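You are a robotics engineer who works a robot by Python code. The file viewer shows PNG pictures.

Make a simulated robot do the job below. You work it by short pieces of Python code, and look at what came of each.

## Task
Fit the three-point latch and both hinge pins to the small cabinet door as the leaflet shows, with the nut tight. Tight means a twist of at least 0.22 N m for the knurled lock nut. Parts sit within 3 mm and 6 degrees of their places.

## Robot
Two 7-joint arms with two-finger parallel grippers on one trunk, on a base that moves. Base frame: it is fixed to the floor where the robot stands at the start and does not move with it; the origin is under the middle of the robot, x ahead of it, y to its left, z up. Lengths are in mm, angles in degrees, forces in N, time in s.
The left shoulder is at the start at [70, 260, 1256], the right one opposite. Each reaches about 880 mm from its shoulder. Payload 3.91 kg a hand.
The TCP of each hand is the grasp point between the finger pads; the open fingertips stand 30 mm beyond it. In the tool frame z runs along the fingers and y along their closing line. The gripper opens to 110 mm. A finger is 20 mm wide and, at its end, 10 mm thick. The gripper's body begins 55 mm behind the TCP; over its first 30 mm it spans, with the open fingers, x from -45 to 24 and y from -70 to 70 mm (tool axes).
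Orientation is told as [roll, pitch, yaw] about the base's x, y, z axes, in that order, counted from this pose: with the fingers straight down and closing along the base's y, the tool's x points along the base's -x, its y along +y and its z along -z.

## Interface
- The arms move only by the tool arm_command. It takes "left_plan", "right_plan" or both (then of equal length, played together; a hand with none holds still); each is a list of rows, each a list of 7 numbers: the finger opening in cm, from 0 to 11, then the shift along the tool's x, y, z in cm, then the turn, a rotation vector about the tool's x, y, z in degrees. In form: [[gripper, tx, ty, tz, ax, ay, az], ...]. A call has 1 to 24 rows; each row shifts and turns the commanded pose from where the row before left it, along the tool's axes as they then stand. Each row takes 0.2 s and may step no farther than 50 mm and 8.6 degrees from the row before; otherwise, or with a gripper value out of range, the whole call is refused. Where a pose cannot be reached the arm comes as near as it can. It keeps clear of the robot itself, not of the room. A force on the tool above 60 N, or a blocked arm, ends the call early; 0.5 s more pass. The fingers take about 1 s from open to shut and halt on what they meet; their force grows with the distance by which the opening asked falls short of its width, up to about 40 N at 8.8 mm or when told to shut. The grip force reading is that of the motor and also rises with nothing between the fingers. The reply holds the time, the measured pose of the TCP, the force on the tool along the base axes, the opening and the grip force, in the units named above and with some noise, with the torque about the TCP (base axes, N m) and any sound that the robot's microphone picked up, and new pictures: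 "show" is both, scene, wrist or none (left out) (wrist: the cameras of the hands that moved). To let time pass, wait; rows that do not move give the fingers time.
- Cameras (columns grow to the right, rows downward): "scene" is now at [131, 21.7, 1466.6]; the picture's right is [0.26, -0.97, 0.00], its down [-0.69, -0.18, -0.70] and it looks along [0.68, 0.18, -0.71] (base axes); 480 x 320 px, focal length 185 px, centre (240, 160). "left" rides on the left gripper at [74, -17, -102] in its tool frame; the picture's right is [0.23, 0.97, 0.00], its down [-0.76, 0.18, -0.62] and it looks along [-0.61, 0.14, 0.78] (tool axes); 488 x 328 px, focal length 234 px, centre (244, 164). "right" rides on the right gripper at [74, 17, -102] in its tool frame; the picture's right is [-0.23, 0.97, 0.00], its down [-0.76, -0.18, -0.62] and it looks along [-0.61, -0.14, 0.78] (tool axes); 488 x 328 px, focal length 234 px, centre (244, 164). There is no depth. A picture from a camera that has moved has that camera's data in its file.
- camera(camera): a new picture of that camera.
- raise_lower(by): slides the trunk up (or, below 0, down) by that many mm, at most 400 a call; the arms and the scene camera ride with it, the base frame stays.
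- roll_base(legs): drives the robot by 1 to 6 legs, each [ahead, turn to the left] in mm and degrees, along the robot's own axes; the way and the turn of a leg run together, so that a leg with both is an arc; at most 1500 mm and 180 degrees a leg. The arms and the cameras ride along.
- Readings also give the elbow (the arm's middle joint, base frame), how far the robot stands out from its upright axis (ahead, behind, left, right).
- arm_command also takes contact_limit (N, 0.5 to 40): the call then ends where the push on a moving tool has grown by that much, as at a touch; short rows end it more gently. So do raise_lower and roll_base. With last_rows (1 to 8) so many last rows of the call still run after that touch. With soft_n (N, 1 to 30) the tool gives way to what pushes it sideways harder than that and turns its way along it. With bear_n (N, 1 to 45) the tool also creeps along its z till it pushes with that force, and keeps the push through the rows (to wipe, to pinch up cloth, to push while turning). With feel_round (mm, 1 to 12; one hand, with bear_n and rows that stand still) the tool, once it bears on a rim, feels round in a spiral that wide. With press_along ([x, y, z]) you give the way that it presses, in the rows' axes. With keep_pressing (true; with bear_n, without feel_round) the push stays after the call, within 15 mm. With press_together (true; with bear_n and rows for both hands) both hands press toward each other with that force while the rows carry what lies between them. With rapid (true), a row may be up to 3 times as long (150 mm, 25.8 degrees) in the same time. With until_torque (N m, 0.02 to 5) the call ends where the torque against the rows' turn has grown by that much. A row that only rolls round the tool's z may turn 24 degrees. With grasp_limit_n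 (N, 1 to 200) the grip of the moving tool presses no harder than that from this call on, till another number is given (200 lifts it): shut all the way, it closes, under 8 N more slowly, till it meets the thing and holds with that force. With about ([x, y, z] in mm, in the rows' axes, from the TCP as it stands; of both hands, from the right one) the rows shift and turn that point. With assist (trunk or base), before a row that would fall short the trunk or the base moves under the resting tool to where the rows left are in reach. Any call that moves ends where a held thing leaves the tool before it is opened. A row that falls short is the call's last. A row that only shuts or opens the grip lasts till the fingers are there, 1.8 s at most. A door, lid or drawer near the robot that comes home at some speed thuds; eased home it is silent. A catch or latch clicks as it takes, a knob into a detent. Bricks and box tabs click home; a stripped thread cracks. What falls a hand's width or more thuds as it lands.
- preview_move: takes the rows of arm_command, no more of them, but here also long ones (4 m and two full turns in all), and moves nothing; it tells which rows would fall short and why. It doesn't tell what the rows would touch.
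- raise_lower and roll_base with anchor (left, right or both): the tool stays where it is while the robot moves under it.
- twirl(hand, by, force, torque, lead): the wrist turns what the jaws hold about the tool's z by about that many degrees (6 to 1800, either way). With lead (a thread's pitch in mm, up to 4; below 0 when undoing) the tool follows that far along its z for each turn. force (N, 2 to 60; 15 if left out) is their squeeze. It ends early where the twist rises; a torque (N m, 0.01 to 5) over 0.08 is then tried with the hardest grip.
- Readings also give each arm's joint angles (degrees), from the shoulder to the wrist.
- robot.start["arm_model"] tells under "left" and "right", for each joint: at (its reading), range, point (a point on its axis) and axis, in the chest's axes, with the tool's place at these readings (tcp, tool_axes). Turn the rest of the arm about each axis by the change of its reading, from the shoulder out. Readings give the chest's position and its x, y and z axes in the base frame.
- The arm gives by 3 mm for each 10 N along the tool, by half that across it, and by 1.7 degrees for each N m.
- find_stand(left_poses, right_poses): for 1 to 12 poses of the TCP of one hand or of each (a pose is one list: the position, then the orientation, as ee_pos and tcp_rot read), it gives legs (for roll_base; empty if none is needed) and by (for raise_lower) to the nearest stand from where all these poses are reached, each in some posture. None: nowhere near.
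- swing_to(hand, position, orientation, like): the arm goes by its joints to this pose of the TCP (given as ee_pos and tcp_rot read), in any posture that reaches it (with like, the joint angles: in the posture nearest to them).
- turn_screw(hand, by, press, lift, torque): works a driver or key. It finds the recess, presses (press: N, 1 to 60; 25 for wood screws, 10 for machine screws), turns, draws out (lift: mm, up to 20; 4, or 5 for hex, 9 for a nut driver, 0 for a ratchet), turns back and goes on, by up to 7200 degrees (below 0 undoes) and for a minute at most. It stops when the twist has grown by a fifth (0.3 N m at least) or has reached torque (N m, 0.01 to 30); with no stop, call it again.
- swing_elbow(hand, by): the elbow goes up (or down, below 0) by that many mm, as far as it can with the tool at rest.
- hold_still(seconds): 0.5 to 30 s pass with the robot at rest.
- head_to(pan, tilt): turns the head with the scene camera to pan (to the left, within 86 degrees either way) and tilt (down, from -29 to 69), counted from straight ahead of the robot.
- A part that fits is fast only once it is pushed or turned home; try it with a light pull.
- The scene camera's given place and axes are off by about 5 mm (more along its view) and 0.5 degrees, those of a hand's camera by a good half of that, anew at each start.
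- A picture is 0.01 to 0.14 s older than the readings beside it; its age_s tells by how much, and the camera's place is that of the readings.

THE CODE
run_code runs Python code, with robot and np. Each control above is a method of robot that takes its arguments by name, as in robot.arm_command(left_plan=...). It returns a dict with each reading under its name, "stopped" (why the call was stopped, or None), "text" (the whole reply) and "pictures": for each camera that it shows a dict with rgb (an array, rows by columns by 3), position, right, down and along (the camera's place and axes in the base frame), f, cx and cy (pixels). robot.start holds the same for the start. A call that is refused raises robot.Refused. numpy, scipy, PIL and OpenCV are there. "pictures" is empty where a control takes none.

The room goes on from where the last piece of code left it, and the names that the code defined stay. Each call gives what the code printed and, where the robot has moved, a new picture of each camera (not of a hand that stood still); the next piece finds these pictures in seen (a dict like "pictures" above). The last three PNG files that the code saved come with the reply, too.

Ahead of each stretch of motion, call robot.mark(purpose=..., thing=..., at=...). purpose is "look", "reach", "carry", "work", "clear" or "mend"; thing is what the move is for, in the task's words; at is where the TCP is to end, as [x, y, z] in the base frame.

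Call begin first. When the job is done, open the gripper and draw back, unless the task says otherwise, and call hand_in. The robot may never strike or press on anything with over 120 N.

Request:
begin()

```text
The code runs in /workdir/runs/start0.
t: 0.0
left_ee_pos: [550.5, 313.5, 1122.2]
left_tcp_rot: [0.1, 0.1, -0.1]
left_wrist_force: [0.0, -0.2, 0.2]
left_torque: [-0.01, 0.02, 0.01]
left_grip_width: 109.9
left_grasp_force: 0.1
left_joint angles: [118.0, 36.2, -112.4, 93.5, -83.6, 22.0, 144.1]
left_elbow: [361.0, 463.5, 1395.1]
right_ee_pos: [369.4, -117.4, 1204.5]
right_tcp_rot: [0.1, 0.0, -0.1]
right_wrist_force: [-0.6, 0.0, -0.5]
right_torque: [0.0, -0.01, 0.03]
right_grip_width: 110.2
right_grasp_force: 0.0
right_joint angles: [123.3, 20.3, -83.4, 127.8, -83.6, 35.6, -158.6]
right_elbow: [372.9, -359.9, 1459.1]
trunk travel left (down, up): [-766.0, 174.0]
robot x, y, heading: [-0.2, -1.2, -0.2]
stands out: [604.0, 284.0, 541.0, 429.0]
chest position: [-0.7, 0.6, 1255.1]
chest axes: [[1.0, 0.0, -0.0002], [0.0, 1.0, -0.0001], [0.0002, 0.0001, 1.0]]
head pan, tilt: [15.0, 45.3]
at 0 s; pictures: scene, right, left
```

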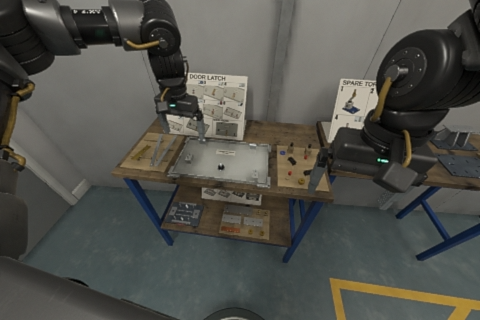

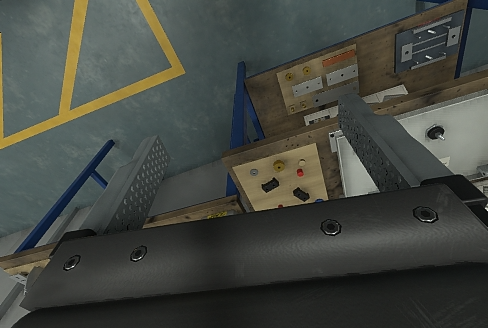

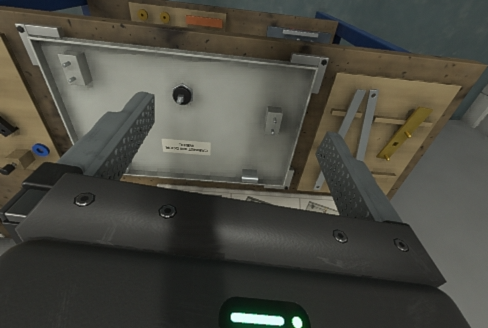

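```python
from PIL import Image
import os
print(os.listdir('.'))
s=robot.start
print(s.keys())
for k,p in s['pictures'].items():
    print(k,{a:b for a,b in p.items() if a!='rgb'})
print(s['arm_model'])
def zoom(p,box,sc,name):
    im=Image.fromarray(p['rgb'] if isinstance(p,dict) else p).crop(box)
    im.resize((im.width*sc,im.height*sc),Image.BICUBIC).save(name)
zoom(s['pictures']['scene'],(100,60,340,250),5,'a.png')
zoom(s['pictures']['left'],(0,0,488,240),3,'b.png')
zoom(s['pictures']['right'],(200,0,488,220),4,'c.png')
```

```text
['now.json', '.link', '.new', '.mark', '.shown', 'printed.txt', 'pics']
dict_keys(['stopped', 'text', 't', 'left_ee_pos', 'left_tcp_rot', 'left_wrist_force', 'left_torque', 'left_grip_width', 'left_grasp_force', 'left_joint angles', 'left_elbow', 'right_ee_pos', 'right_tcp_rot', 'right_wrist_force', 'right_torque', 'right_grip_width', 'right_grasp_force', 'right_joint angles', 'right_elbow', 'trunk travel left (down, up)', 'robot x, y, heading', 'stands out', 'chest position', 'chest axes', 'head pan, tilt', 'pictures', 'arm_model'])
scene {'position': array([ 131. ,   21.7, 1466.6]), 'right': array([ 0.2585, -0.966 ,  0.    ]), 'down': array([-0.6871, -0.1839, -0.7029]), 'along': array([ 0.679 ,  0.1817, -0.7113]), 'f': 185.3, 'cx': 240.0, 'cy': 160.0, 'age_s': 0.093}
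right {'position': array([ 295.1,  -97.8, 1308.2]), 'right': array([2.290e-01, 9.734e-01, 2.000e-04]), 'down': array([ 0.7611, -0.179 ,  0.6234]), 'along': array([ 0.6068, -0.1426, -0.782 ]), 'f': 234.3, 'cx': 244.0, 'cy': 164.0, 'age_s': 0.105}
left {'position': array([ 476.7,  296.9, 1223.9]), 'right': array([-2.259e-01,  9.741e-01, -3.000e-04]), 'down': array([0.7625, 0.1771, 0.6223]), 'along': array([ 0.6063,  0.1404, -0.7828]), 'f': 234.3, 'cx': 244.0, 'cy': 164.0, 'age_s': 0.098}
{'left': {'at': [117.97, 36.19, -112.36, 93.49, -83.65, 21.98, 144.1], 'range': [[-66.0, 170.0], [-23.0, 147.0], [-147.0, 147.0], [2.0, 144.0], [-84.0, 84.0], [-115.0, 115.0], [-172.0, 172.0]], 'point': [[69.8, 187.7, 0.1], [69.8, 260.0, 0.1], [150.7, 327.1, 43.1], [359.9, 460.4, 140.9], [526.3, 296.0, 128.6], [549.7, 313.0, 56.7], [549.6, 312.9, 1.7]], 'axis': [[0.0, -1.0, -0.0001], [-0.4692, -0.0001, 0.8831], [-0.7127, -0.5905, -0.3787], [0.2355, 0.3071, -0.9221], [-0.7516, -0.544, -0.3731], [-0.5864, 0.81, 0.0001], [0.0011, 0.0007, 1.0]], 'slides': [False, False, False, False, False, False, False], 'tcp': [549.5, 312.9, -133.3], 'tool_axes': [[-1.0, -0.0001, 0.0011], [-0.0001, 1.0, -0.0007], [-0.0011, -0.0007, -1.0]]}, 'right': {'at': [123.32, 20.33, -83.38, 127.78, -83.65, 35.6, -158.58], 'range': [[-66.0, 170.0], [-23.0, 147.0], [-147.0, 147.0], [2.0, 144.0], [-84.0, 84.0], [-115.0, 115.0], [-172.0, 172.0]], 'point': [[69.8, -187.9, 0.1], [69.8, -260.3, 0.1], [158.7, -299.7, 58.6], [373.2, -362.9, 203.9], [326.6, -133.4, 201.2], [368.6, -117.0, 138.1], [368.6, -116.9, 83.1]], 'axis': [[0.0, -1.0, -0.0001], [0.5495, 0.0001, -0.8355], [0.7835, -0.3475, 0.5152], [-0.5793, -0.1082, 0.8079], [0.7571, 0.296, 0.5824], [-0.3644, 0.9312, 0.0003], [0.0003, 0.0005, -1.0]], 'slides': [False, False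, False, False, False, False, False], 'tcp': [368.7, -116.9, -51.9], 'tool_axes': [[-1.0, 0.0009, -0.0003], [0.0009, 1.0, 0.0005], [0.0003, 0.0005, -1.0]]}}
at 0 s; pictures: a.png, b.png, c.png
```

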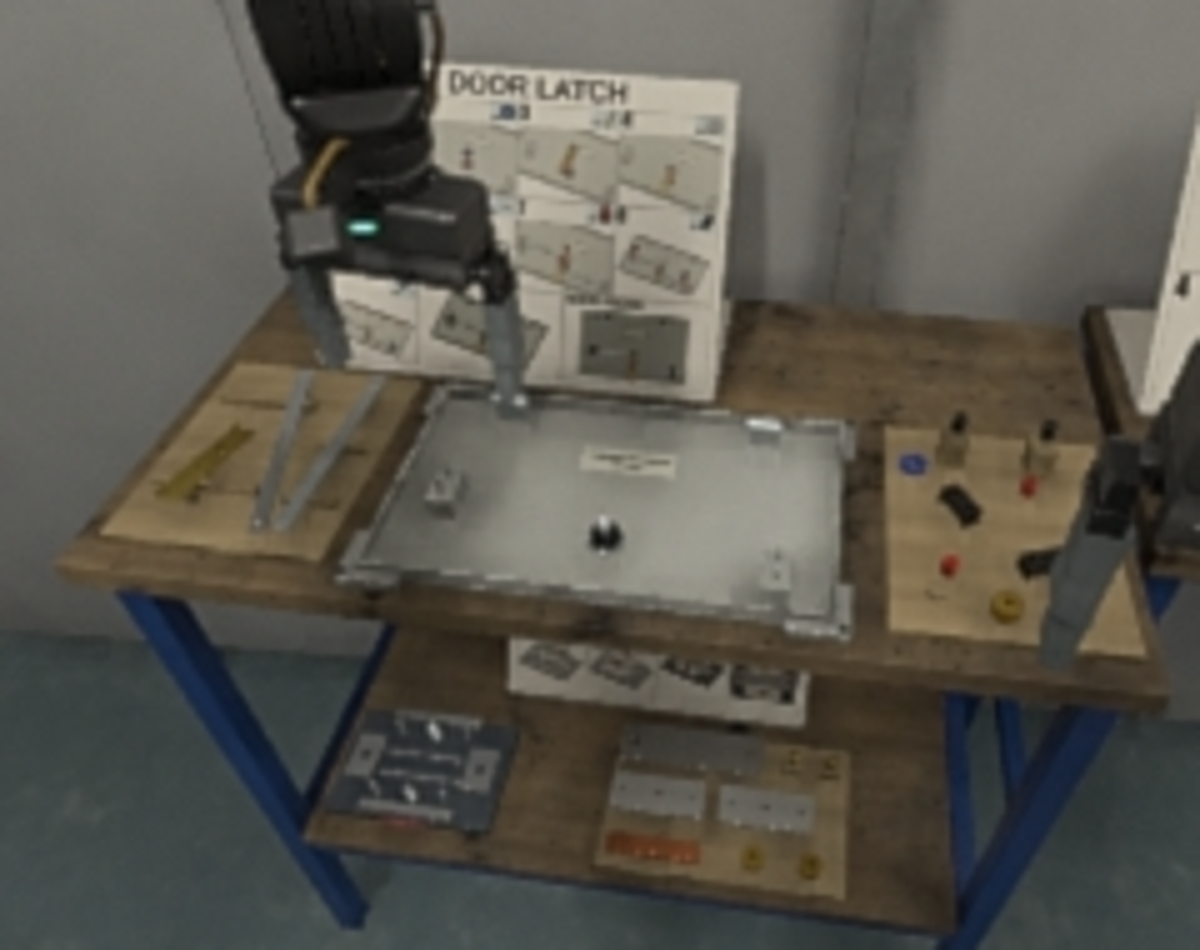

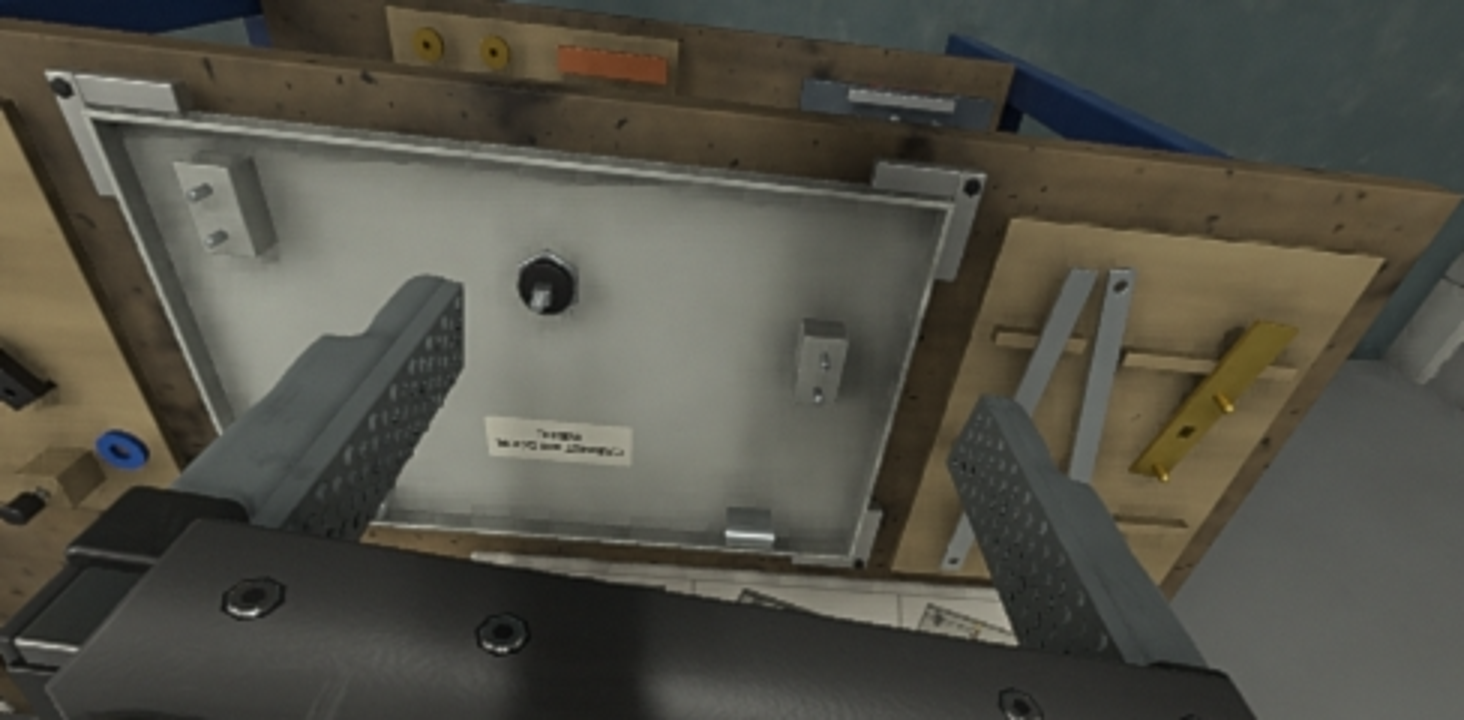

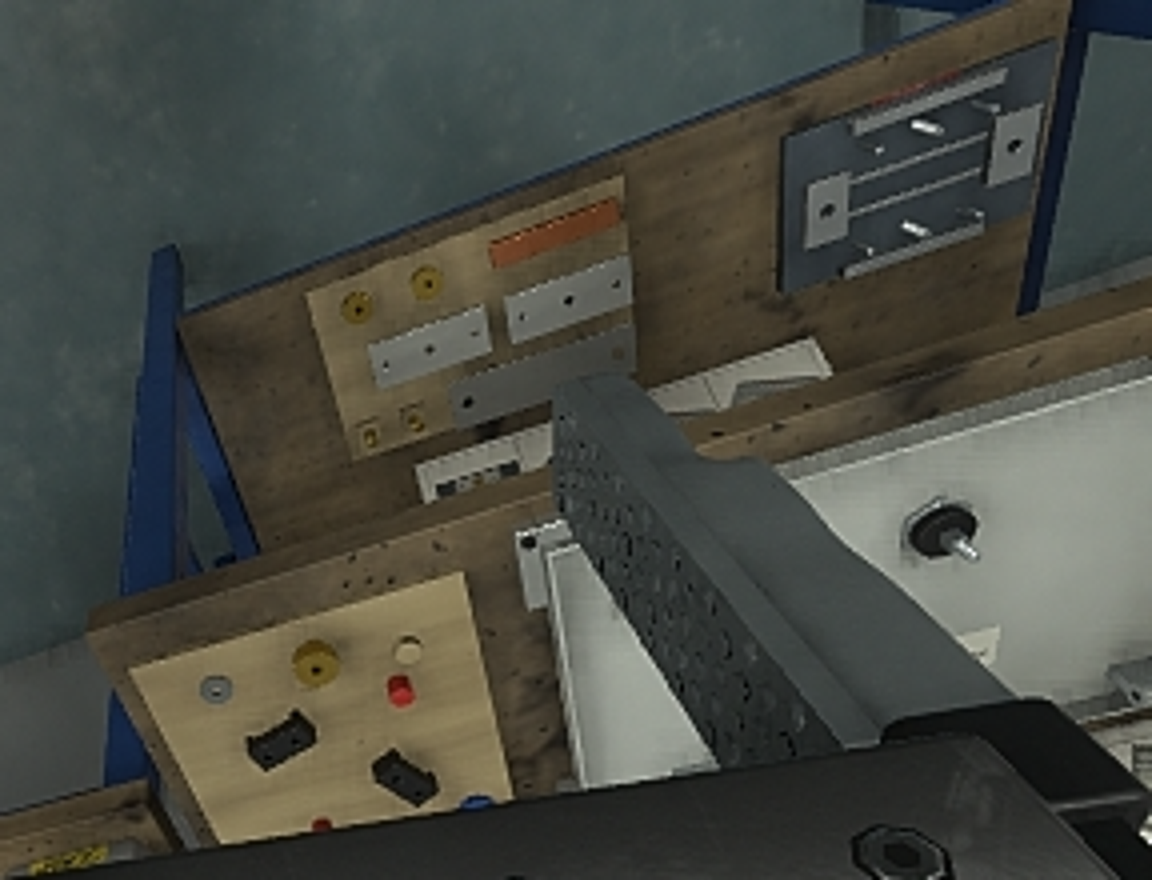

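```python
from scipy.spatial.transform import Rotation as Rot
import cv2
np.set_printoptions(precision=2,suppress=True,linewidth=160)
def ray(p,u,v):
    d=np.array(p['along'])+np.array(p['right'])*(u-p['cx'])/p['f']+np.array(p['down'])*(v-p['cy'])/p['f']
    return np.array(p['position'],float),d/np.linalg.norm(d)
def tri(*obs):
    A=np.zeros((3,3));b=np.zeros(3)
    for p,u,v in obs:
        o,d=ray(p,u,v);M=np.eye(3)-np.outer(d,d);A+=M;b+=M@o
    X=np.linalg.solve(A,b)
    return X,[round(float(np.linalg.norm(proj(p,X)-[u,v])),2) for p,u,v in obs]
def proj(p,X):
    d=np.array(X,float)-p['position'];z=d@p['along']
    return np.stack([p['cx']+p['f']*(d@p['right'])/z,p['cy']+p['f']*(d@p['down'])/z],-1)
def onz(p,u,v,z):
    o,d=ray(p,u,v);return o+d*(z-o[2])/d[2]
S0,L0,R0=[s['pictures'][k] for k in('scene','left','right')]
sc=lambda x,y:(S0,100+x/5,60+y/5)
lc=lambda x,y:(L0,x/3,y/3)
rc=lambda x,y:(R0,200+x/4,y/4)
print('spindle body',tri(sc(605,535),lc(546,285),rc(944,531)))
print('corner screw near right',tri(sc(843,630),lc(62,88),rc(528,542)))
print('corner screw near left',tri(sc(347,572),lc(972,187)))
print('blue',tri(sc(913,464),lc(122,450)))
print('nut',tri(sc(1007,603),rc(316,665)))
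print('label',tri(sc(629,462),lc(559,441)))
for n,(x,y) in dict(leafBR=(714,402),leafBL=(330,368),tabNL=(57,567),tabNR=(1165,697),tabFR=(1100,330),tabFL=(290,290)).items():
    print(n,onz(*sc(x,y),870))
```

```text
spindle body (array([633.51, 237.78, 880.36]), [0.99, 0.8, 1.75])
corner screw near right (array([593.22,  25.58, 874.35]), [1.43, 1.18, 2.12])
corner screw near left (array([540.69, 432.35, 873.59]), [1.04, 3.09])
blue (array([797.67,  -7.51, 873.31]), [0.43, 1.18])
nut (array([653.78, -97.73, 872.86]), [0.96, 1.67])
label (array([731.34, 250.3 , 873.18]), [0.43, 1.14])
leafBR [838.72 196.44 870.  ]
leafBL [788.61 601.23 870.  ]
tabNL [483.19 678.33 870.  ]
tabNR [ 590.28 -215.5   870.  ]
tabFR [1070.14 -184.85  870.  ]
tabFL [909.57 725.17 870.  ]
at 0 s; pictures: none, as the robot has not moved
```

```python
zoom(S0,(0,0,480,320),3,'a.png')
for uv in [(75,203),(30,250),(88,186),(171,245),(284,262),(419,260),(398,217)]:
    print(uv,onz(S0,*uv,0))
# leaflet top: assume right edge keeps v
th=np.radians(7.1);U=np.array([np.cos(th),np.sin(th),0]);V=np.array([-np.sin(th),np.cos(th),0])
b=onz(*sc(714,402),860);o,d=ray(*sc(738,83));t=((b-o)@V)/(d@V);print(b,o+t*d)
print(robot.find_stand(left_poses=[[600,560,900,0,0,0],[640,238,920,0,0,7],[640,130,920,0,0,-83]],right_poses=[[640,238,920,0,0,7],[660,380,920,0,0,7],[830,-120,920,0,0,7],[660,-160,900,0,0,7]])['text'])
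```

```text
(75, 203) [ 616.35 1697.6     0.  ]
(30, 250) [ 203.89 1675.61    0.  ]
(88, 186) [ 801.98 1738.86    0.  ]
(171, 245) [510.6  670.14   0.  ]
(284, 262) [ 614.64 -177.16    0.  ]
(419, 260) [  881.23 -1122.26    -0.  ]
(398, 217) [ 1218.96 -1082.85     0.  ]
[850.58 199.37 860.  ] [1006.54  218.79 1120.42]
legs: [[0.0, 14.0], [309.2, 0.0], [0.0, 16.0]]
by: 100.0
at 0 s; pictures: scene, a.png
```

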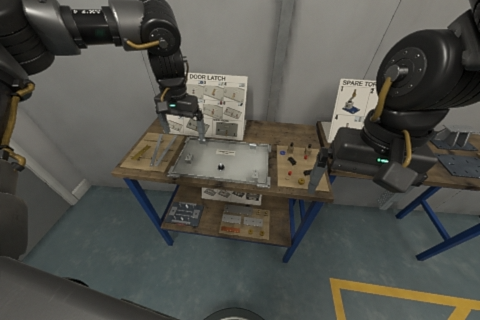

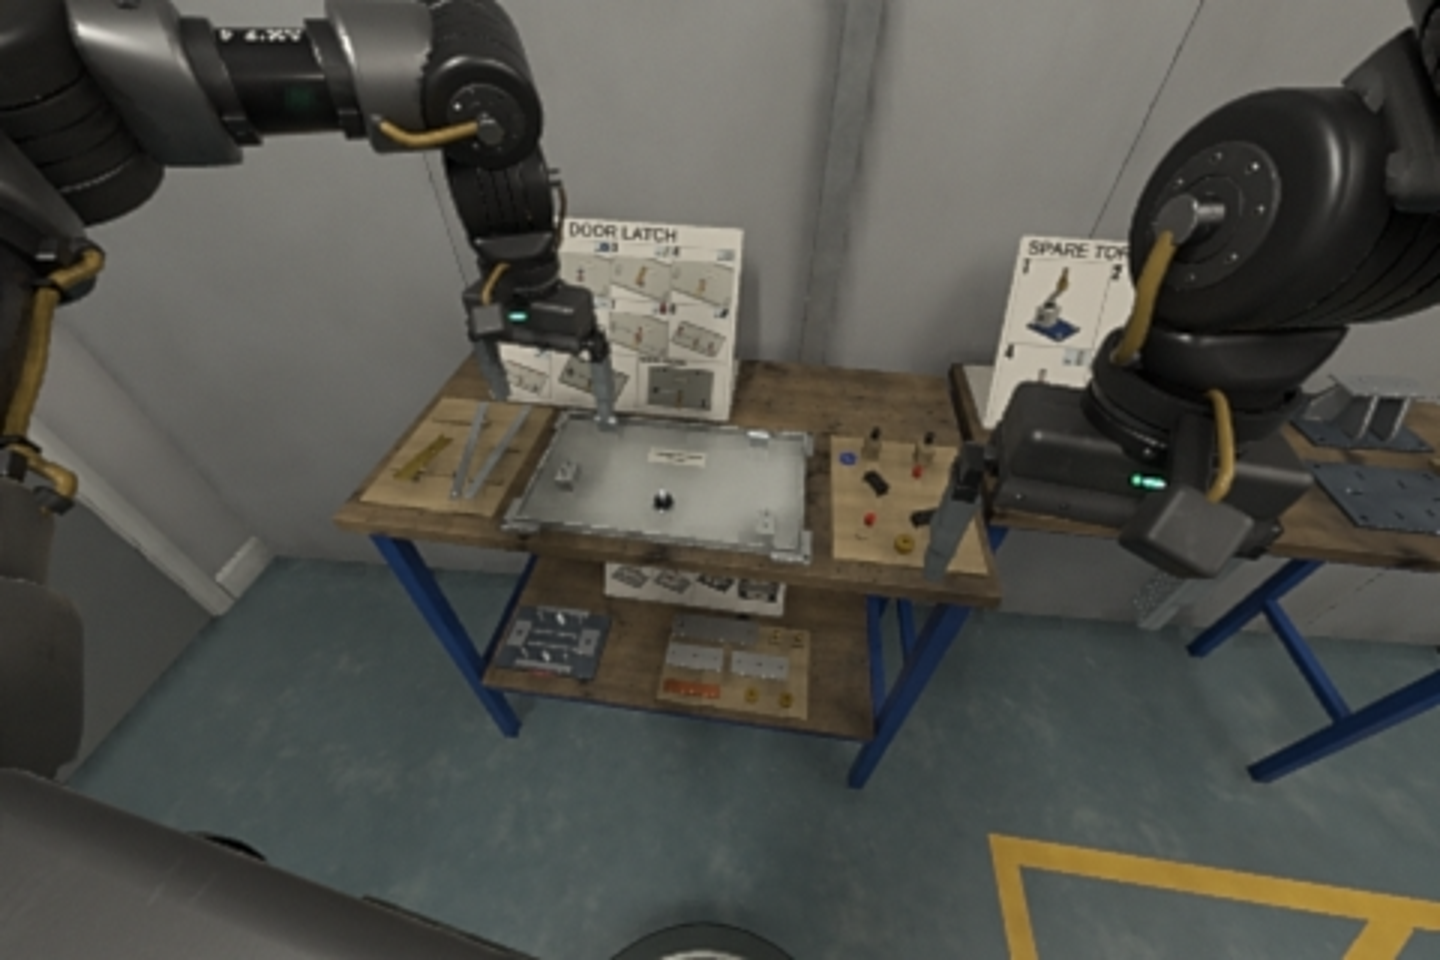

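```python
from scipy.optimize import least_squares
AM=s['arm_model']
R0T=np.diag([-1.,1,-1])
def rpy2R(r): return Rot.from_euler('xyz',r,degrees=True).as_matrix()@R0T
def R2rpy(R): return Rot.from_matrix(R@R0T).as_euler('xyz',degrees=True)
def rod(a,t):
    a=np.array(a,float);a/=np.linalg.norm(a);K=np.array([[0,-a[2],a[1]],[a[2],0,-a[0]],[-a[1],a[0],0]]);t=np.radians(t)
    return np.eye(3)+np.sin(t)*K+(1-np.cos(t))*K@K
def fk(h,q,all=False):
    m=AM[h];R=np.eye(3);t=np.zeros(3);P=[]
    for i in range(7):
        p=np.array(m['point'][i]);P.append(R@p+t)
        Ri=rod(m['axis'][i],q[i]-m['at'][i]);t=t+R@(p-Ri@p);R=R@Ri
    out=(R@np.array(m['tcp'])+t,R@np.array(m['tool_axes']).T)
    return out+(np.array(P),) if all else out
def ik(h,pos,R,chest,head,q0=None,n=1):
    Rc=rod([0,0,1],head);p=Rc.T@(np.array(pos)-chest);Rt=Rc.T@R
    rg=np.array(AM[h]['range']);q0=np.clip(np.array(AM[h]['at'] if q0 is None else q0),rg[:,0]+.1,rg[:,1]-.1)
    best=None
    for k in range(n):
        qi=q0 if k==0 else np.random.uniform(rg[:,0],rg[:,1])
        def f(q):
            a,b=fk(h,q);return np.r_[a-p,Rot.from_matrix(b@Rt.T).as_rotvec()*200,(q-qi)*.003]
        r=least_squares(f,qi,bounds=(rg[:,0],rg[:,1]),max_nfev=80)
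        e=np.linalg.norm(r.fun[:6])
        if best is None or e<best[0]:best=(e,r.x)
        if e<.5:break
    return best
def W(u,v,z): return U*u+V*v+[0,0,z]
def T(X): X=np.array(X);return np.stack([X@U,X@V,X[...,2]],-1)
for zc in(1255,1330):
  ch=W(210,155,zc);print(zc)
  for h,uvz,rpy in [('right',(658,159,920),(0,0,7)),('right',(690,310,920),(0,0,97)),('right',(690,310,920),(0,0,7)),('right',(830,-220,920),(0,0,7)),('right',(640,-240,900),(0,0,7)),('right',(830,300,900),(0,0,7)),('right',(830,220,900),(45,0,7)),('right',(830,100,900),(-45,0,7)),('right',(830,300,900),(-45,0,7)),('left',(680,540,900),(0,0,-7)),('left',(640,159,920),(0,0,7)),('left',(640,90,920),(0,0,-83)),('left',(690,230,920),(0,0,97))]:
    e,q=ik(h,W(*uvz),rpy2R(rpy),ch,7.1);print(h,uvz,rpy,round(e,1),q.round(0))
```

```text
1255
right (658, 159, 920) (0, 0, 7) 0.0 [  93.   -2. -110.   97.  -70.    1. -171.]
right (690, 310, 920) (0, 0, 97) 226.9 [  97.  -23. -117.  122.  -84.  -44. -172.]
right (690, 310, 920) (0, 0, 7) 20.6 [  97.  -23. -119.   70.  -57.   15. -172.]
right (830, -220, 920) (0, 0, 7) 129.0 [ 109.   21. -147.   96.  -48.   -2. -172.]
right (640, -240, 900) (0, 0, 7) 82.5 [ 109.   33. -147.  128.  -58.  -21. -172.]
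right (830, 300, 900) (0, 0, 7) 56.7 [  96.  -23. -143.   51.  -29.   33. -172.]
right (830, 220, 900) (45, 0, 7) 0.0 [  91.   -2. -146.   62.   13.   27. -172.]
right (830, 100, 900) (-45, 0, 7) 96.1 [ 100.  -23. -147.   69.  -66.   18. -172.]
right (830, 300, 900) (-45, 0, 7) 176.3 [  98.  -23. -130.   63.  -61.   13. -172.]
left (680, 540, 900) (0, 0, -7) 0.0 [  97.   51. -121.  106.  -64.   -3.  129.]
left (640, 159, 920) (0, 0, 7) 36.7 [ 82.   3. -94.  92. -84.  -3. 172.]
left (640, 90, 920) (0, 0, -83) 0.0 [  94.  -12. -111.   90.  -68.    4.  102.]
left (690, 230, 920) (0, 0, 97) 123.3 [  69.  -14.   13.    2.  -77. -107.  172.]
1330
right (658, 159, 920) (0, 0, 7) 0.0 [  91.   -7. -124.   91.  -55.    0. -172.]
right (690, 310, 920) (0, 0, 97) 238.6 [  88.  -23. -125.  116.  -84.  -52. -172.]
right (690, 310, 920) (0, 0, 7) 30.8 [  89.  -23. -126.   67.  -50.   10. -172.]
right (830, -220, 920) (0, 0, 7) 133.3 [ 100.   20. -147.   89.  -46.   -6. -172.]
right (640, -240, 900) (0, 0, 7) 89.8 [  97.   30. -147.  120.  -56.  -27. -172.]
right (830, 300, 900) (0, 0, 7) 67.4 [  87.  -23. -147.   46.  -26.   28. -172.]
right (830, 220, 900) (45, 0, 7) 9.3 [  79.   -5. -147.   45.   15.   33. -172.]
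right (830, 100, 900) (-45, 0, 7) 105.9 [  90.  -23. -147.   62.  -67.   10. -172.]
right (830, 300, 900) (-45, 0, 7) 185.0 [  90.  -23. -134.   59.  -57.    9. -172.]
left (680, 540, 900) (0, 0, -7) 0.0 [  86.   49. -120.   99.  -58.   -8.  124.]
left (640, 159, 920) (0, 0, 7) 16.7 [ 71.   2. -93.  88. -84. -17. 172.]
left (640, 90, 920) (0, 0, -83) 0.0 [  87.  -14. -119.   84.  -61.    0.   99.]
left (690, 230, 920) (0, 0, 97) 104.2 [ 65. -13. -12.   2. -76. -82. 172.]
at 0 s; pictures: none, as the robot has not moved
```

```python
import time
def yawscan(h,uvz,ch,head=7.1):
    ok=[]
    for yaw in range(-315,1,45):
        q0=np.array(AM[h]['at']);q0[6]=np.clip((144+yaw) if h=='left' else (-175-yaw),-170,170)
        e,q=ik(h,W(*uvz),rpy2R((0,0,yaw+7.1)),ch,head,q0)
        ok.append('%d:%s'%(yaw,'%d'%q[6] if e<1 else 'x%d'%e))
    return ' '.join(ok)
t0=time.time()
for st in[(230,200,1255),(250,200,1200)]:
  ch=W(*st);print(st)
  for h,uvz in [('right',(658,159,920)),('right',(690,310,920)),('right',(830,-220,920)),('right',(640,-260,900)),('right',(830,250,900)),('left',(680,540,900)),('left',(640,159,920)),('left',(640,60,920))]:
    print(h,uvz,yawscan(h,uvz,ch))
print(time.time()-t0)
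```

```text
(230, 200, 1255)
right (658, 159, 920) -315:146 -270:101 -225:56 -180:11 -135:-33 -90:-78 -45:-123 0:-168
right (690, 310, 920) -315:139 -270:94 -225:49 -180:4 -135:-40 -90:-85 -45:-130 0:-171
right (830, -220, 920) -315:72 -270:27 -225:-16 -180:-61 -135:-106 -90:-150 -45:x20 0:x140
right (640, -260, 900) -315:87 -270:42 -225:-2 -180:-47 -135:-92 -90:-137 -45:x14 0:x103
right (830, 250, 900) -315:114 -270:68 -225:23 -180:-20 -135:-65 -90:-108 -45:-154 0:x17
left (680, 540, 900) -315:-161 -270:-117 -225:-72 -180:-27 -135:17 -90:62 -45:108 0:153
left (640, 159, 920) -315:-119 -270:-74 -225:-29 -180:15 -135:60 -90:105 -45:150 0:x45
left (640, 60, 920) -315:-125 -270:-80 -225:-35 -180:9 -135:54 -90:99 -45:144 0:x27
(250, 200, 1200)
right (658, 159, 920) -315:153 -270:108 -225:63 -180:18 -135:-26 -90:-71 -45:-116 0:-161
right (690, 310, 920) -315:145 -270:100 -225:55 -180:10 -135:-34 -90:-79 -45:-124 0:-169
right (830, -220, 920) -315:80 -270:34 -225:-10 -180:-54 -135:-99 -90:-145 -45:x16 0:x133
right (640, -260, 900) -315:92 -270:47 -225:2 -180:-42 -135:-87 -90:-132 -45:x8 0:x93
right (830, 250, 900) -315:114 -270:69 -225:24 -180:-20 -135:-65 -90:-112 -45:-154 0:-171
left (680, 540, 900) -315:-156 -270:-111 -225:-66 -180:-21 -135:23 -90:68 -45:113 0:158
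left (640, 159, 920) -315:-112 -270:-67 -225:-22 -180:22 -135:67 -90:112 -45:157 0:x65
left (640, 60, 920) -315:-118 -270:-73 -225:-28 -180:16 -135:61 -90:106 -45:151 0:x48
9.475305795669556
at 0 s; pictures: none, as the robot has not moved
```

```python
def brief(r,hs=('left','right')):
    print('t',r['t'],'stopped:',r['stopped'])
    for h in hs:
        if h+'_ee_pos' in r: print(' ',h,'uvz',T(r[h+'_ee_pos']).round(1),'rpy',r[h+'_tcp_rot'],'F',r[h+'_wrist_force'],'M',r[h+'_torque'],'w',r[h+'_grip_width'],'g',r[h+'_grasp_force'],'q',np.round(r[h+'_joint angles']))
robot.mark(purpose='reach',thing='cabinet door',at=W(610,83,1204).tolist())
r=robot.roll_base(legs=[[0,47],[312,0],[0,-40]])
print(r['text'])
r=robot.head_to(pan=0,tilt=50)
zoom(r['pictures']['scene'],(90,40,410,250),4,'a.png')
```

```text
t: 6.6
left_ee_pos: [707.8, 623.2, 1121.9]
left_tcp_rot: [0.0, 0.1, 8.5]
left_wrist_force: [0.4, 0.2, 0.4]
left_torque: [-0.02, 0.03, 0.05]
left_grip_width: 109.9
left_grasp_force: 0.0
left_joint angles: [117.9, 36.2, -112.1, 93.5, -83.8, 21.9, 144.1]
left_elbow: [496.8, 742.1, 1395.2]
right_ee_pos: [592.1, 170.9, 1203.0]
right_tcp_rot: [0.0, 0.0, 8.4]
right_wrist_force: [-0.2, -0.5, 0.2]
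right_torque: [0.01, -0.01, 0.04]
right_grip_width: 110.2
right_grasp_force: 0.0
right_joint angles: [123.3, 20.4, -83.3, 127.9, -83.7, 35.6, -158.5]
right_elbow: [631.9, -70.4, 1461.9]
trunk travel left (down, up): [-766.0, 174.0]
robot x, y, heading: [210.8, 231.9, 8.6]
stands out: [604.0, 284.0, 540.0, 430.0]
chest position: [209.8, 232.3, 1256.1]
chest axes: [[0.989, 0.1478, -0.0003], [-0.1478, 0.989, 0.0004], [0.0003, -0.0004, 1.0]]
head pan, tilt: [15.0, 45.3]
at 8 s; pictures: scene, right, left, a.png
```

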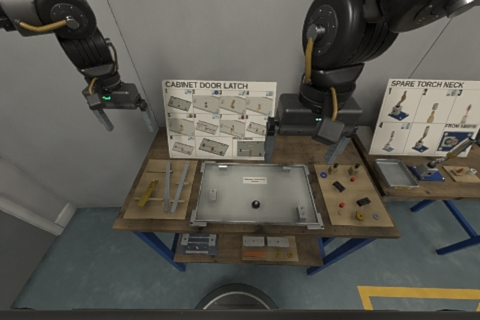

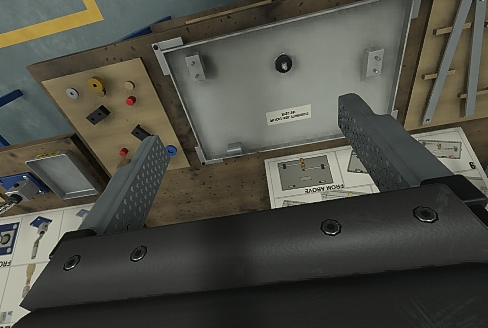

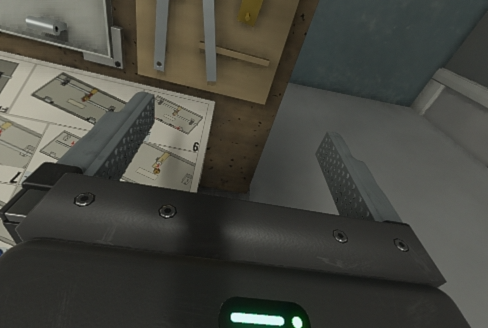

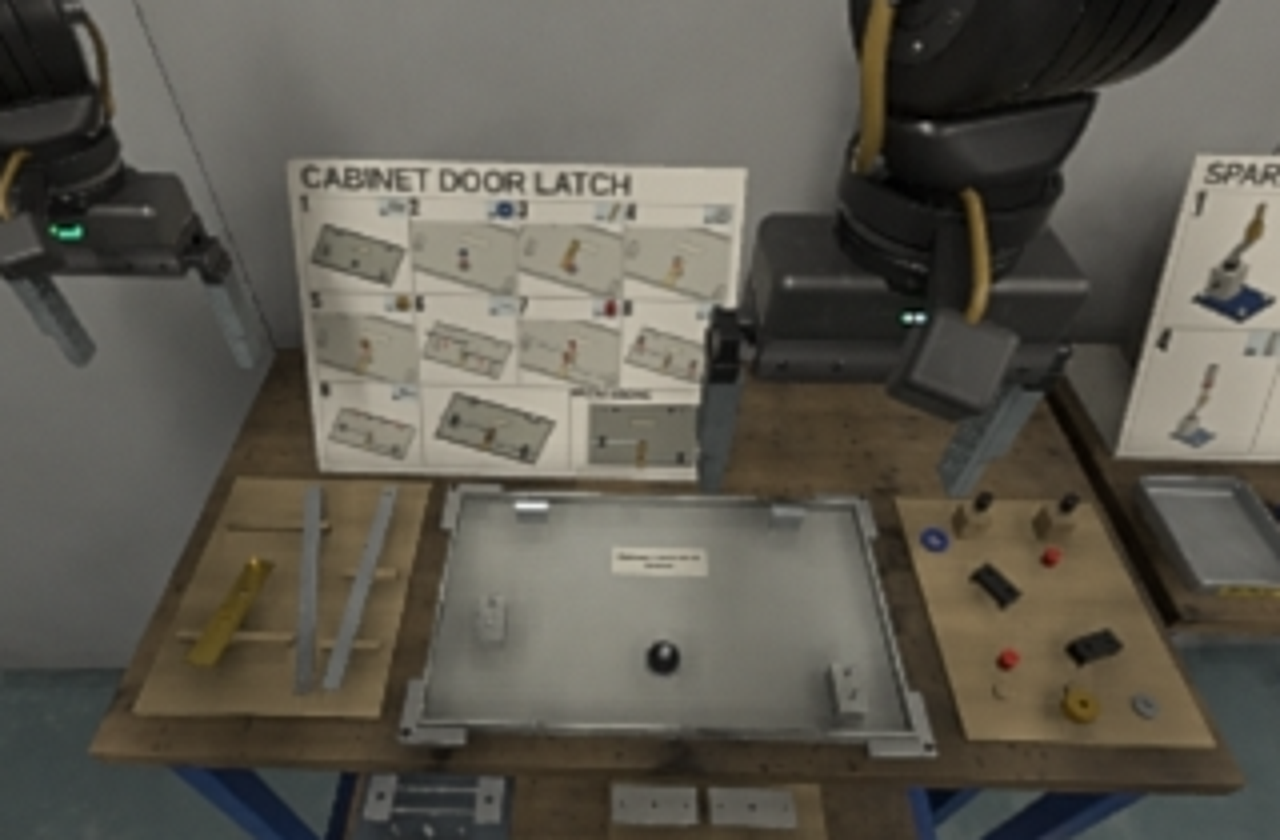

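```python
def pic(c,n=4):
    ps=[robot.camera(camera=c)['pictures'][c] for i in range(n)]
    p=dict(ps[-1]);p['rgb']=np.clip(np.mean([q['rgb'].astype(float) for q in ps],0)+.5,0,255).astype(np.uint8)
    for k in('position','right','down','along'):p[k]=np.mean([q[k] for q in ps],0)
    p['sd']=np.std([q['position'] for q in ps],0)
    return p
def top(p,z,u0,u1,v0,v1,s,name=None,grid=0):
    uu,vv=np.meshgrid(np.arange(u1,u0,-1/s),np.arange(v1,v0,-1/s),indexing='ij')
    X=uu[...,None]*U+vv[...,None]*V+[0,0,z];m=(proj(p,X)-.5).astype(np.float32)
    im=cv2.remap(p['rgb'],m[...,0],m[...,1],cv2.INTER_CUBIC)
    if grid:
        for u in np.arange(np.ceil(u0/grid)*grid,u1,grid):
            y=int(round((u1-u)*s));cv2.putText(im,'%d'%u,(0,y+4),0,.4,(255,255,0),1)
            for v in np.arange(np.ceil(v0/grid)*grid,v1,grid):
                x=int(round((v1-v)*s));cv2.circle(im,(x,y),1,(0,255,255),-1)
        for v in np.arange(np.ceil(v0/grid)*grid,v1,grid):
            cv2.putText(im,'%d'%v,(int((v1-v)*s)-12,10),0,.4,(255,255,0),1)
    if name:Image.fromarray(im).save(name)
    return im
S1,R1,L1=pic('scene'),pic('right'),pic('left')
print(S1['sd'],R1['sd'],T(S1['position']),T(R1['position']))
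top(R1,865,540,960,-330,620,1.6,'a.png',50)
top(S1,865,540,960,-330,620,1.6,'b.png',50)
zoom(L1['rgb'][::-1,::-1],(168,80,488,328),4,'c.png')
print(robot.camera(camera='left').keys())
```

```text
[0. 0. 0.] [0. 0. 0.] [ 366.47  208.4  1459.9 ] [ 533.97  113.07 1308.2 ]
dict_keys(['stopped', 'text', 'taken', 'pictures'])
at 8 s; pictures: a.png, b.png, c.png
```

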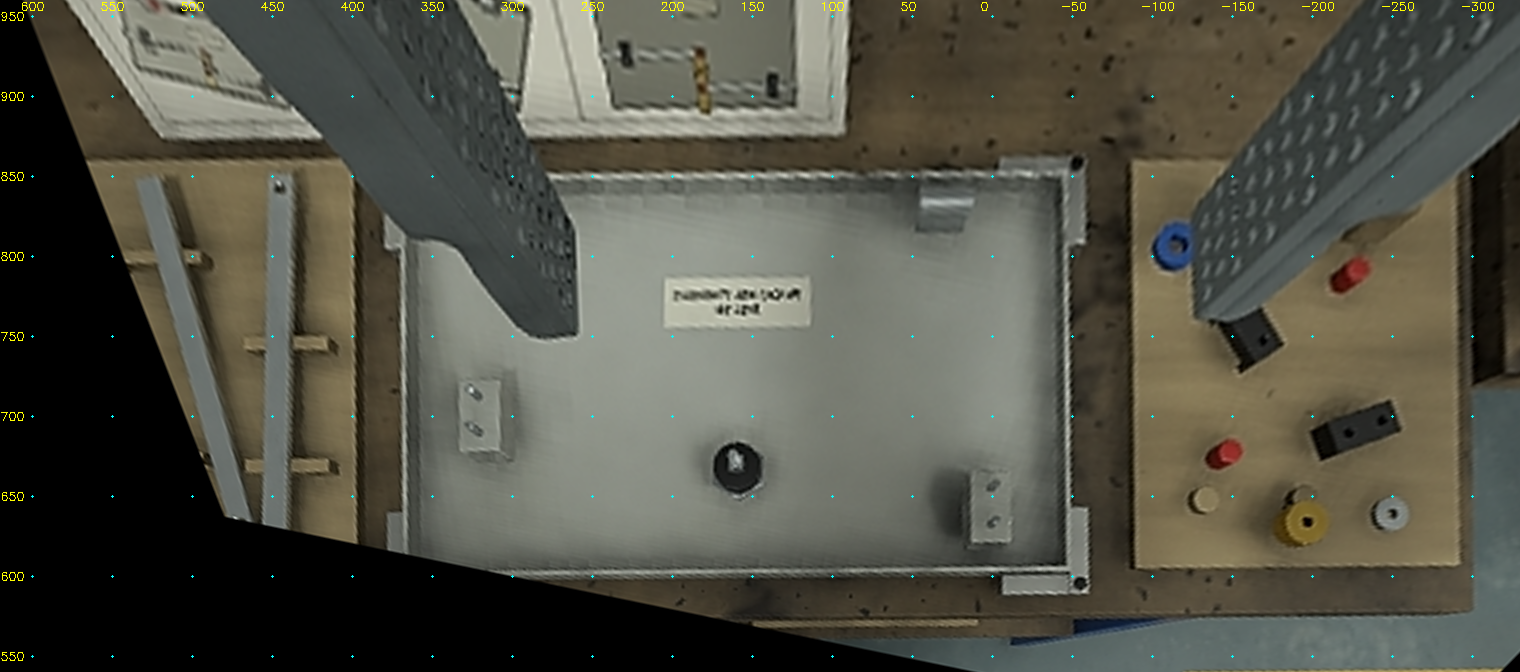

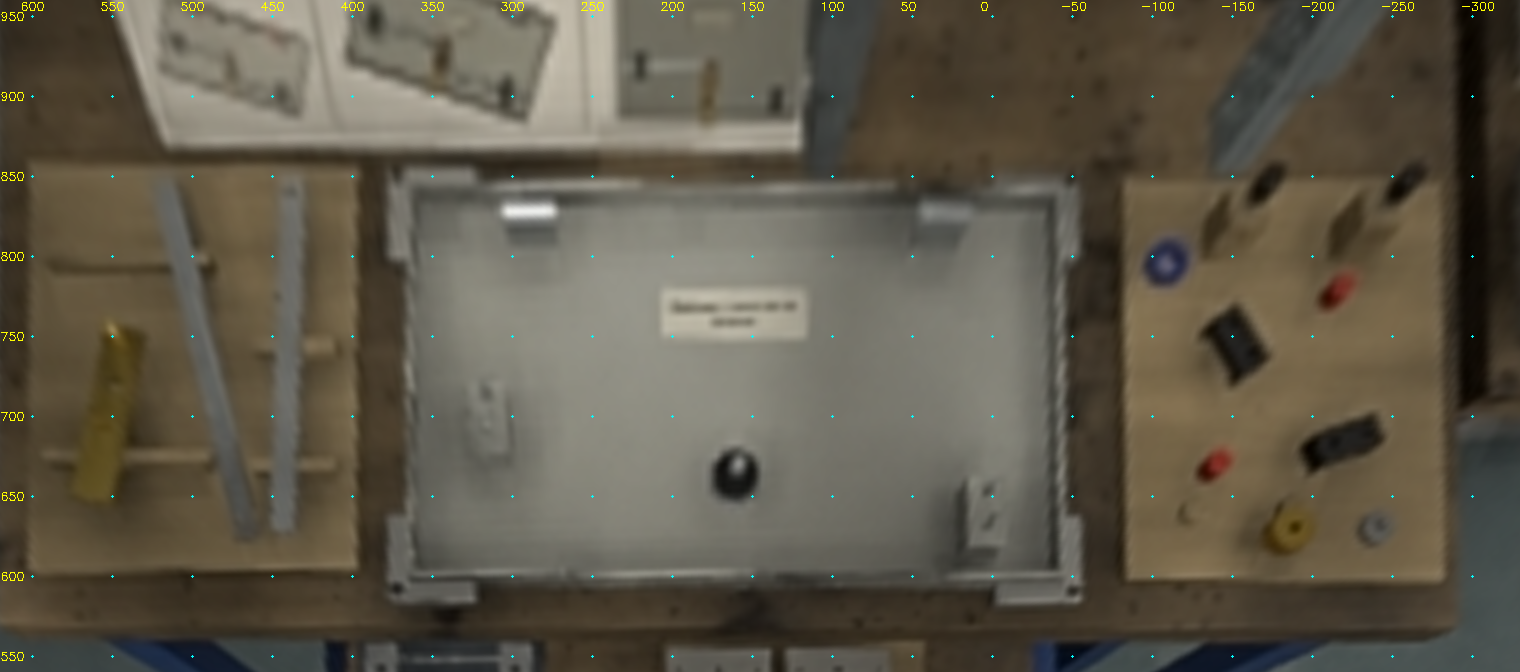

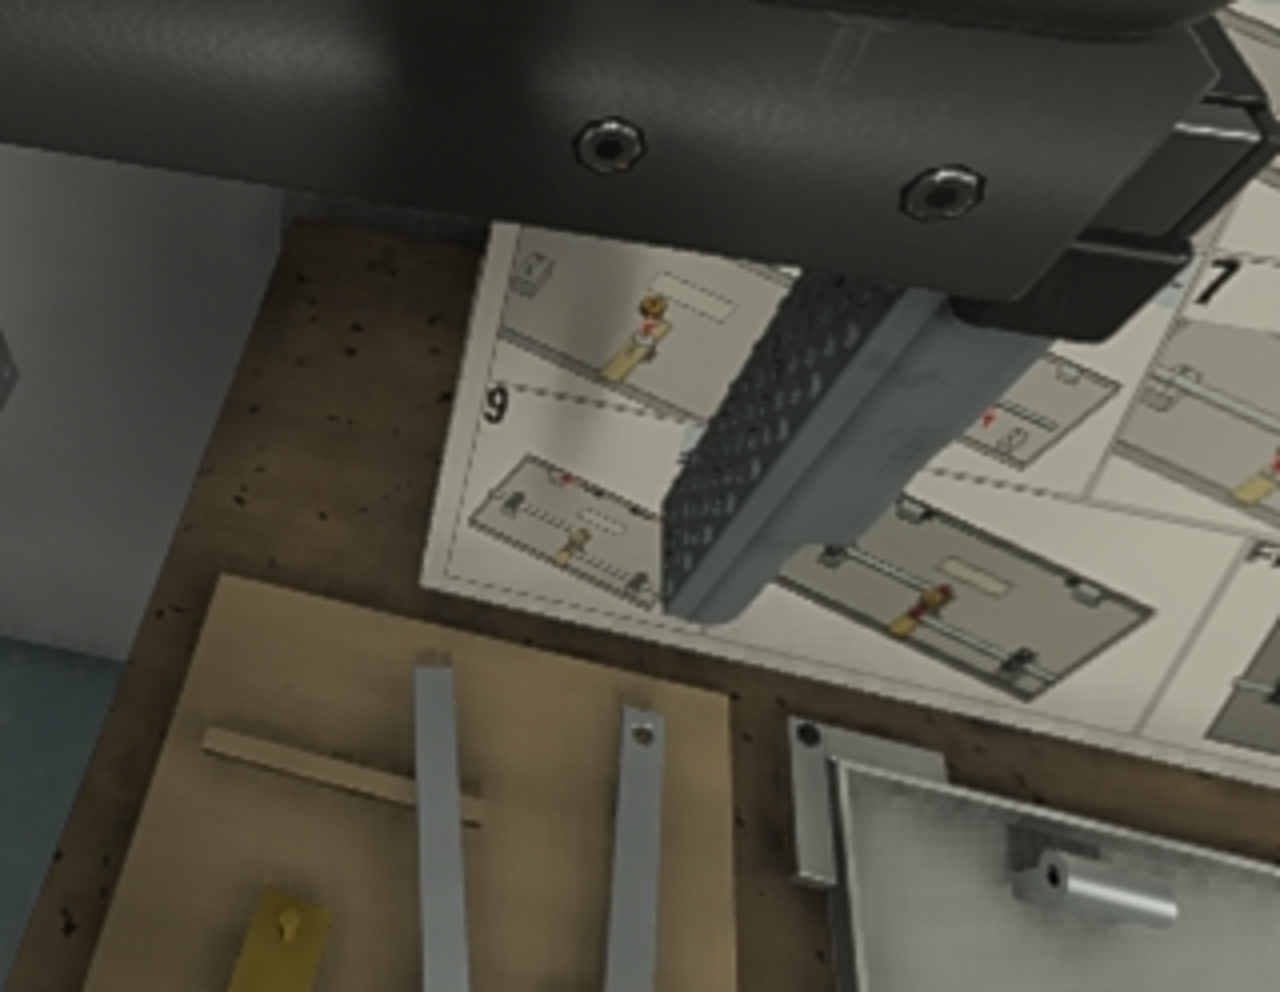

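```python
from scipy.spatial.transform import Slerp
ST=dict(r)
GR={'left':110.,'right':110.}
def upd(r):
    for k,v in r.items():
        if k!='pictures':ST[k]=v
    return r
def pose(h): return np.array(ST[h+'_ee_pos'],float),rpy2R(ST[h+'_tcp_rot'])
RT=rod([0,0,1],7.1)
def ori(yaw,pitch=0,roll=0):
    # yaw in bench frame; pitch>0: fingers lean toward tool -x (away from the camera side)
    return RT@rod([0,0,1],yaw)@rod([0,1,0],-pitch)@rod([1,0,0],roll)@R0T
def path(h,wps,g=None,step=40,astep=8.2,start=None,blend=25,ease=True,gat=0):
    p0,Ra=start or pose(h)
    P=[p0];Rs=[Ra]
    for w in wps:
        P.append(np.array(w[0],float));Rs.append(Rs[-1] if w[1] is None else w[1])
    P=np.array(P);rr=Rot.from_matrix(Rs)
    c=[max(np.linalg.norm(P[i+1]-P[i])/step,np.degrees((rr[i].inv()*rr[i+1]).magnitude())/astep,1e-4) for i in range(len(P)-1)]
    ts=np.r_[0,np.cumsum(c)];sl=Slerp(ts,rr);n=int(np.ceil(ts[-1]))
    if ease and n>=2:
        w=np.r_[.5,np.ones(n-1),.5];tt=np.cumsum(w)/w.sum()*ts[-1]
    else: tt=np.arange(1,n+1)/n*ts[-1]
    tt=np.minimum(tt,ts[-1])
    pos=lambda t:np.array([np.interp(t,ts,P[:,k]) for k in range(3)])
    out=[]
    for t in tt:
        p=pos(t)
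        for i in range(1,len(P)-1):
            la,lb=np.linalg.norm(P[i]-P[i-1])+1e-6,np.linalg.norm(P[i+1]-P[i])+1e-6
            ta,tb=c[i-1]*min(.45,blend/la),c[i]*min(.45,blend/lb)
            if ts[i]-ta<t<ts[i]+tb:
                k=(t-ts[i]+ta)/ta/2 if t<ts[i] else .5+(t-ts[i])/tb/2
                p=(1-k)**2*pos(ts[i]-ta)+2*k*(1-k)*P[i]+k*k*pos(ts[i]+tb)
        out.append((p,sl(t).as_matrix()))
    rows=[];pp,Rp=p0,Ra
    for i,(p,R) in enumerate(out):
        gg=GR[h] if (g is None or i<gat*len(out)) else g
        rows.append([gg/10]+(Rp.T@(p-pp)/10).tolist()+np.degrees(Rot.from_matrix(Rp.T@R).as_rotvec()).tolist());pp,Rp=p,R
    return rows
def run(plans,**kw):
    n=max(len(v) for v in plans.values())
    plans={h:v+[[v[-1][0],0,0,0,0,0,0]]*(n-len(v)) for h,v in plans.items()}
    for i in range(0,n,24):
        r=upd(robot.arm_command(**{h+'_plan':v[i:i+24] for h,v in plans.items()},**kw))
        for h,v in plans.items():GR[h]=v[i:i+24][-1][0]*10
        if r['stopped']:break
    brief(r,plans.keys());extra(r)
    return r
KN=('t:','left_','right_','trunk travel','robot x','stands out','chest','head pan','at ')
def extra(r):
    for l in r['text'].split('\n'):
        if not l.startswith(KN) or 'mean' in l:print('   >',l)
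def go(h,wps,g=None,step=40,astep=8.2,ease=True,gat=0,blend=25,**kw):
    return run({h:path(h,wps,g,step,astep,ease=ease,gat=gat,blend=blend)},**kw)
def prev(h,wps,**k):
    rows=path(h,wps,**k);print(len(rows),robot.preview_move(**{h+'_plan':rows[:24]})['text'])
CAM={}
for h,p in(('left',L0),('right',R0)):
    pp,RR=np.array(s[h+'_ee_pos']),rpy2R(s[h+'_tcp_rot'])
    CAM[h]=(RR.T@(p['position']-pp),RR.T@np.array([p['right'],p['down'],p['along']]).T);print(CAM[h])
def simcam(h,p,R):
    A=R@CAM[h][1];return dict(position=p+R@CAM[h][0],right=A[:,0],down=A[:,1],along=A[:,2],f=234.3,cx=244,cy=164)
LF=[W(870,515,862),W(870,92,862),W(1025,92,1120),W(1025,515,1120)]
for cp,yaw,pit in[((735,290,1170),0,28),((760,290,1150),0,22),((770,290,1165),0,42)]:
    R=ori(yaw,pit);p=W(*cp)-R@CAM['right'][0]
    print(T(p),proj(simcam('right',p,R),np.array(LF)).round(0).tolist(),ik('right',p,R,np.array(ST['chest position']),8.5,ST['right_joint angles']))
prev('right',[(p,R)])
```

```text
(array([  73.95,  -16.55, -101.6 ]), array([[ 0.23, -0.76, -0.61],
       [ 0.97,  0.18,  0.14],
       [ 0.  , -0.62,  0.78]]))
(array([  74.33,   19.65, -103.67]), array([[-0.23, -0.76, -0.61],
       [ 0.97, -0.18, -0.14],
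       [ 0.  , -0.62,  0.78]]))
[ 849.3   270.35 1113.37] [[477.0, -129.0], [75.0, -1.0], [139.0, 239.0], [499.0, 187.0]] (np.float64(0.00046007093894361554), array([ 123.75,  -15.03, -127.69,   79.64,  -52.74,   12.13, -172.  ]))
[ 867.76  270.35 1081.73] [[493.0, -106.0], [73.0, 21.0], [123.0, 280.0], [549.0, 231.0]] (np.float64(0.000575370884853077), array([ 121.5 ,  -18.84, -138.04,   71.97,  -42.79,   22.82, -172.  ]))
[ 894.61  270.35 1137.7 ] [[621.0, -470.0], [-47.0, -157.0], [115.0, 188.0], [511.0, 116.0]] (np.float64(0.00039700080063460256), array([ 123.91,  -16.37, -130.28,   77.83,  -52.28,   -0.06, -172.  ]))
10 every row is in reach
at 8 s; pictures: scene
```

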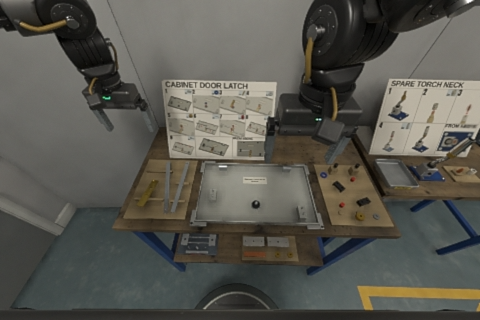

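```python
def leaf(p,name,s=3.4):
    a,b=np.meshgrid(np.arange(320,-15,-1/s),np.arange(530,80,-1/s),indexing='ij')
    X=(872+a*.515)[...,None]*U+b[...,None]*V+(862+a*.857)[...,None]*np.array([0,0,1.]);m=(proj(p,X)-.5).astype(np.float32)
    Image.fromarray(cv2.remap(p['rgb'],m[...,0],m[...,1],cv2.INTER_LANCZOS4)).save(name)
RB=ori(0,50);pB=W(775,285,1165)-RB@CAM['right'][0]
robot.mark(purpose='look',thing='leaflet',at=pB.tolist())
RA=ori(0,10);pA=W(740,260,1150)-RA@CAM['right'][0]
go('right',[(pA,RA)]);R2=pic('right');leaf(R2,'a.png')
go('right',[(pB,RB)]);R3=pic('right');leaf(R3,'b.png')
```

```text
t 10.0 stopped: None
  right uvz [ 834.1  239.2 1063.3] rpy [-0.3, -9.9, 7.2] F [-0.2, 0.1, -0.9] M [0.0, 0.03, 0.02] w 110.2 g 0.1 q [ 121.  -15. -138.   77.  -41.   31. -173.]
   > right joints allow a turn about the tool's z of: [360.0, 0.0]
t 11.7 stopped: None
  right uvz [ 899.6  263.2 1152.6] rpy [0.5, -50.0, 6.7] F [-0.4, -0.3, 0.4] M [0.01, 0.04, -0.01] w 110.2 g 0.0 q [ 125.  -16. -130.   82.  -54.  -10. -169.]
   > right joints allow a turn about the tool's z of: [360.0, 0.0]
at 12 s; pictures: scene, right, a.png, b.png
```

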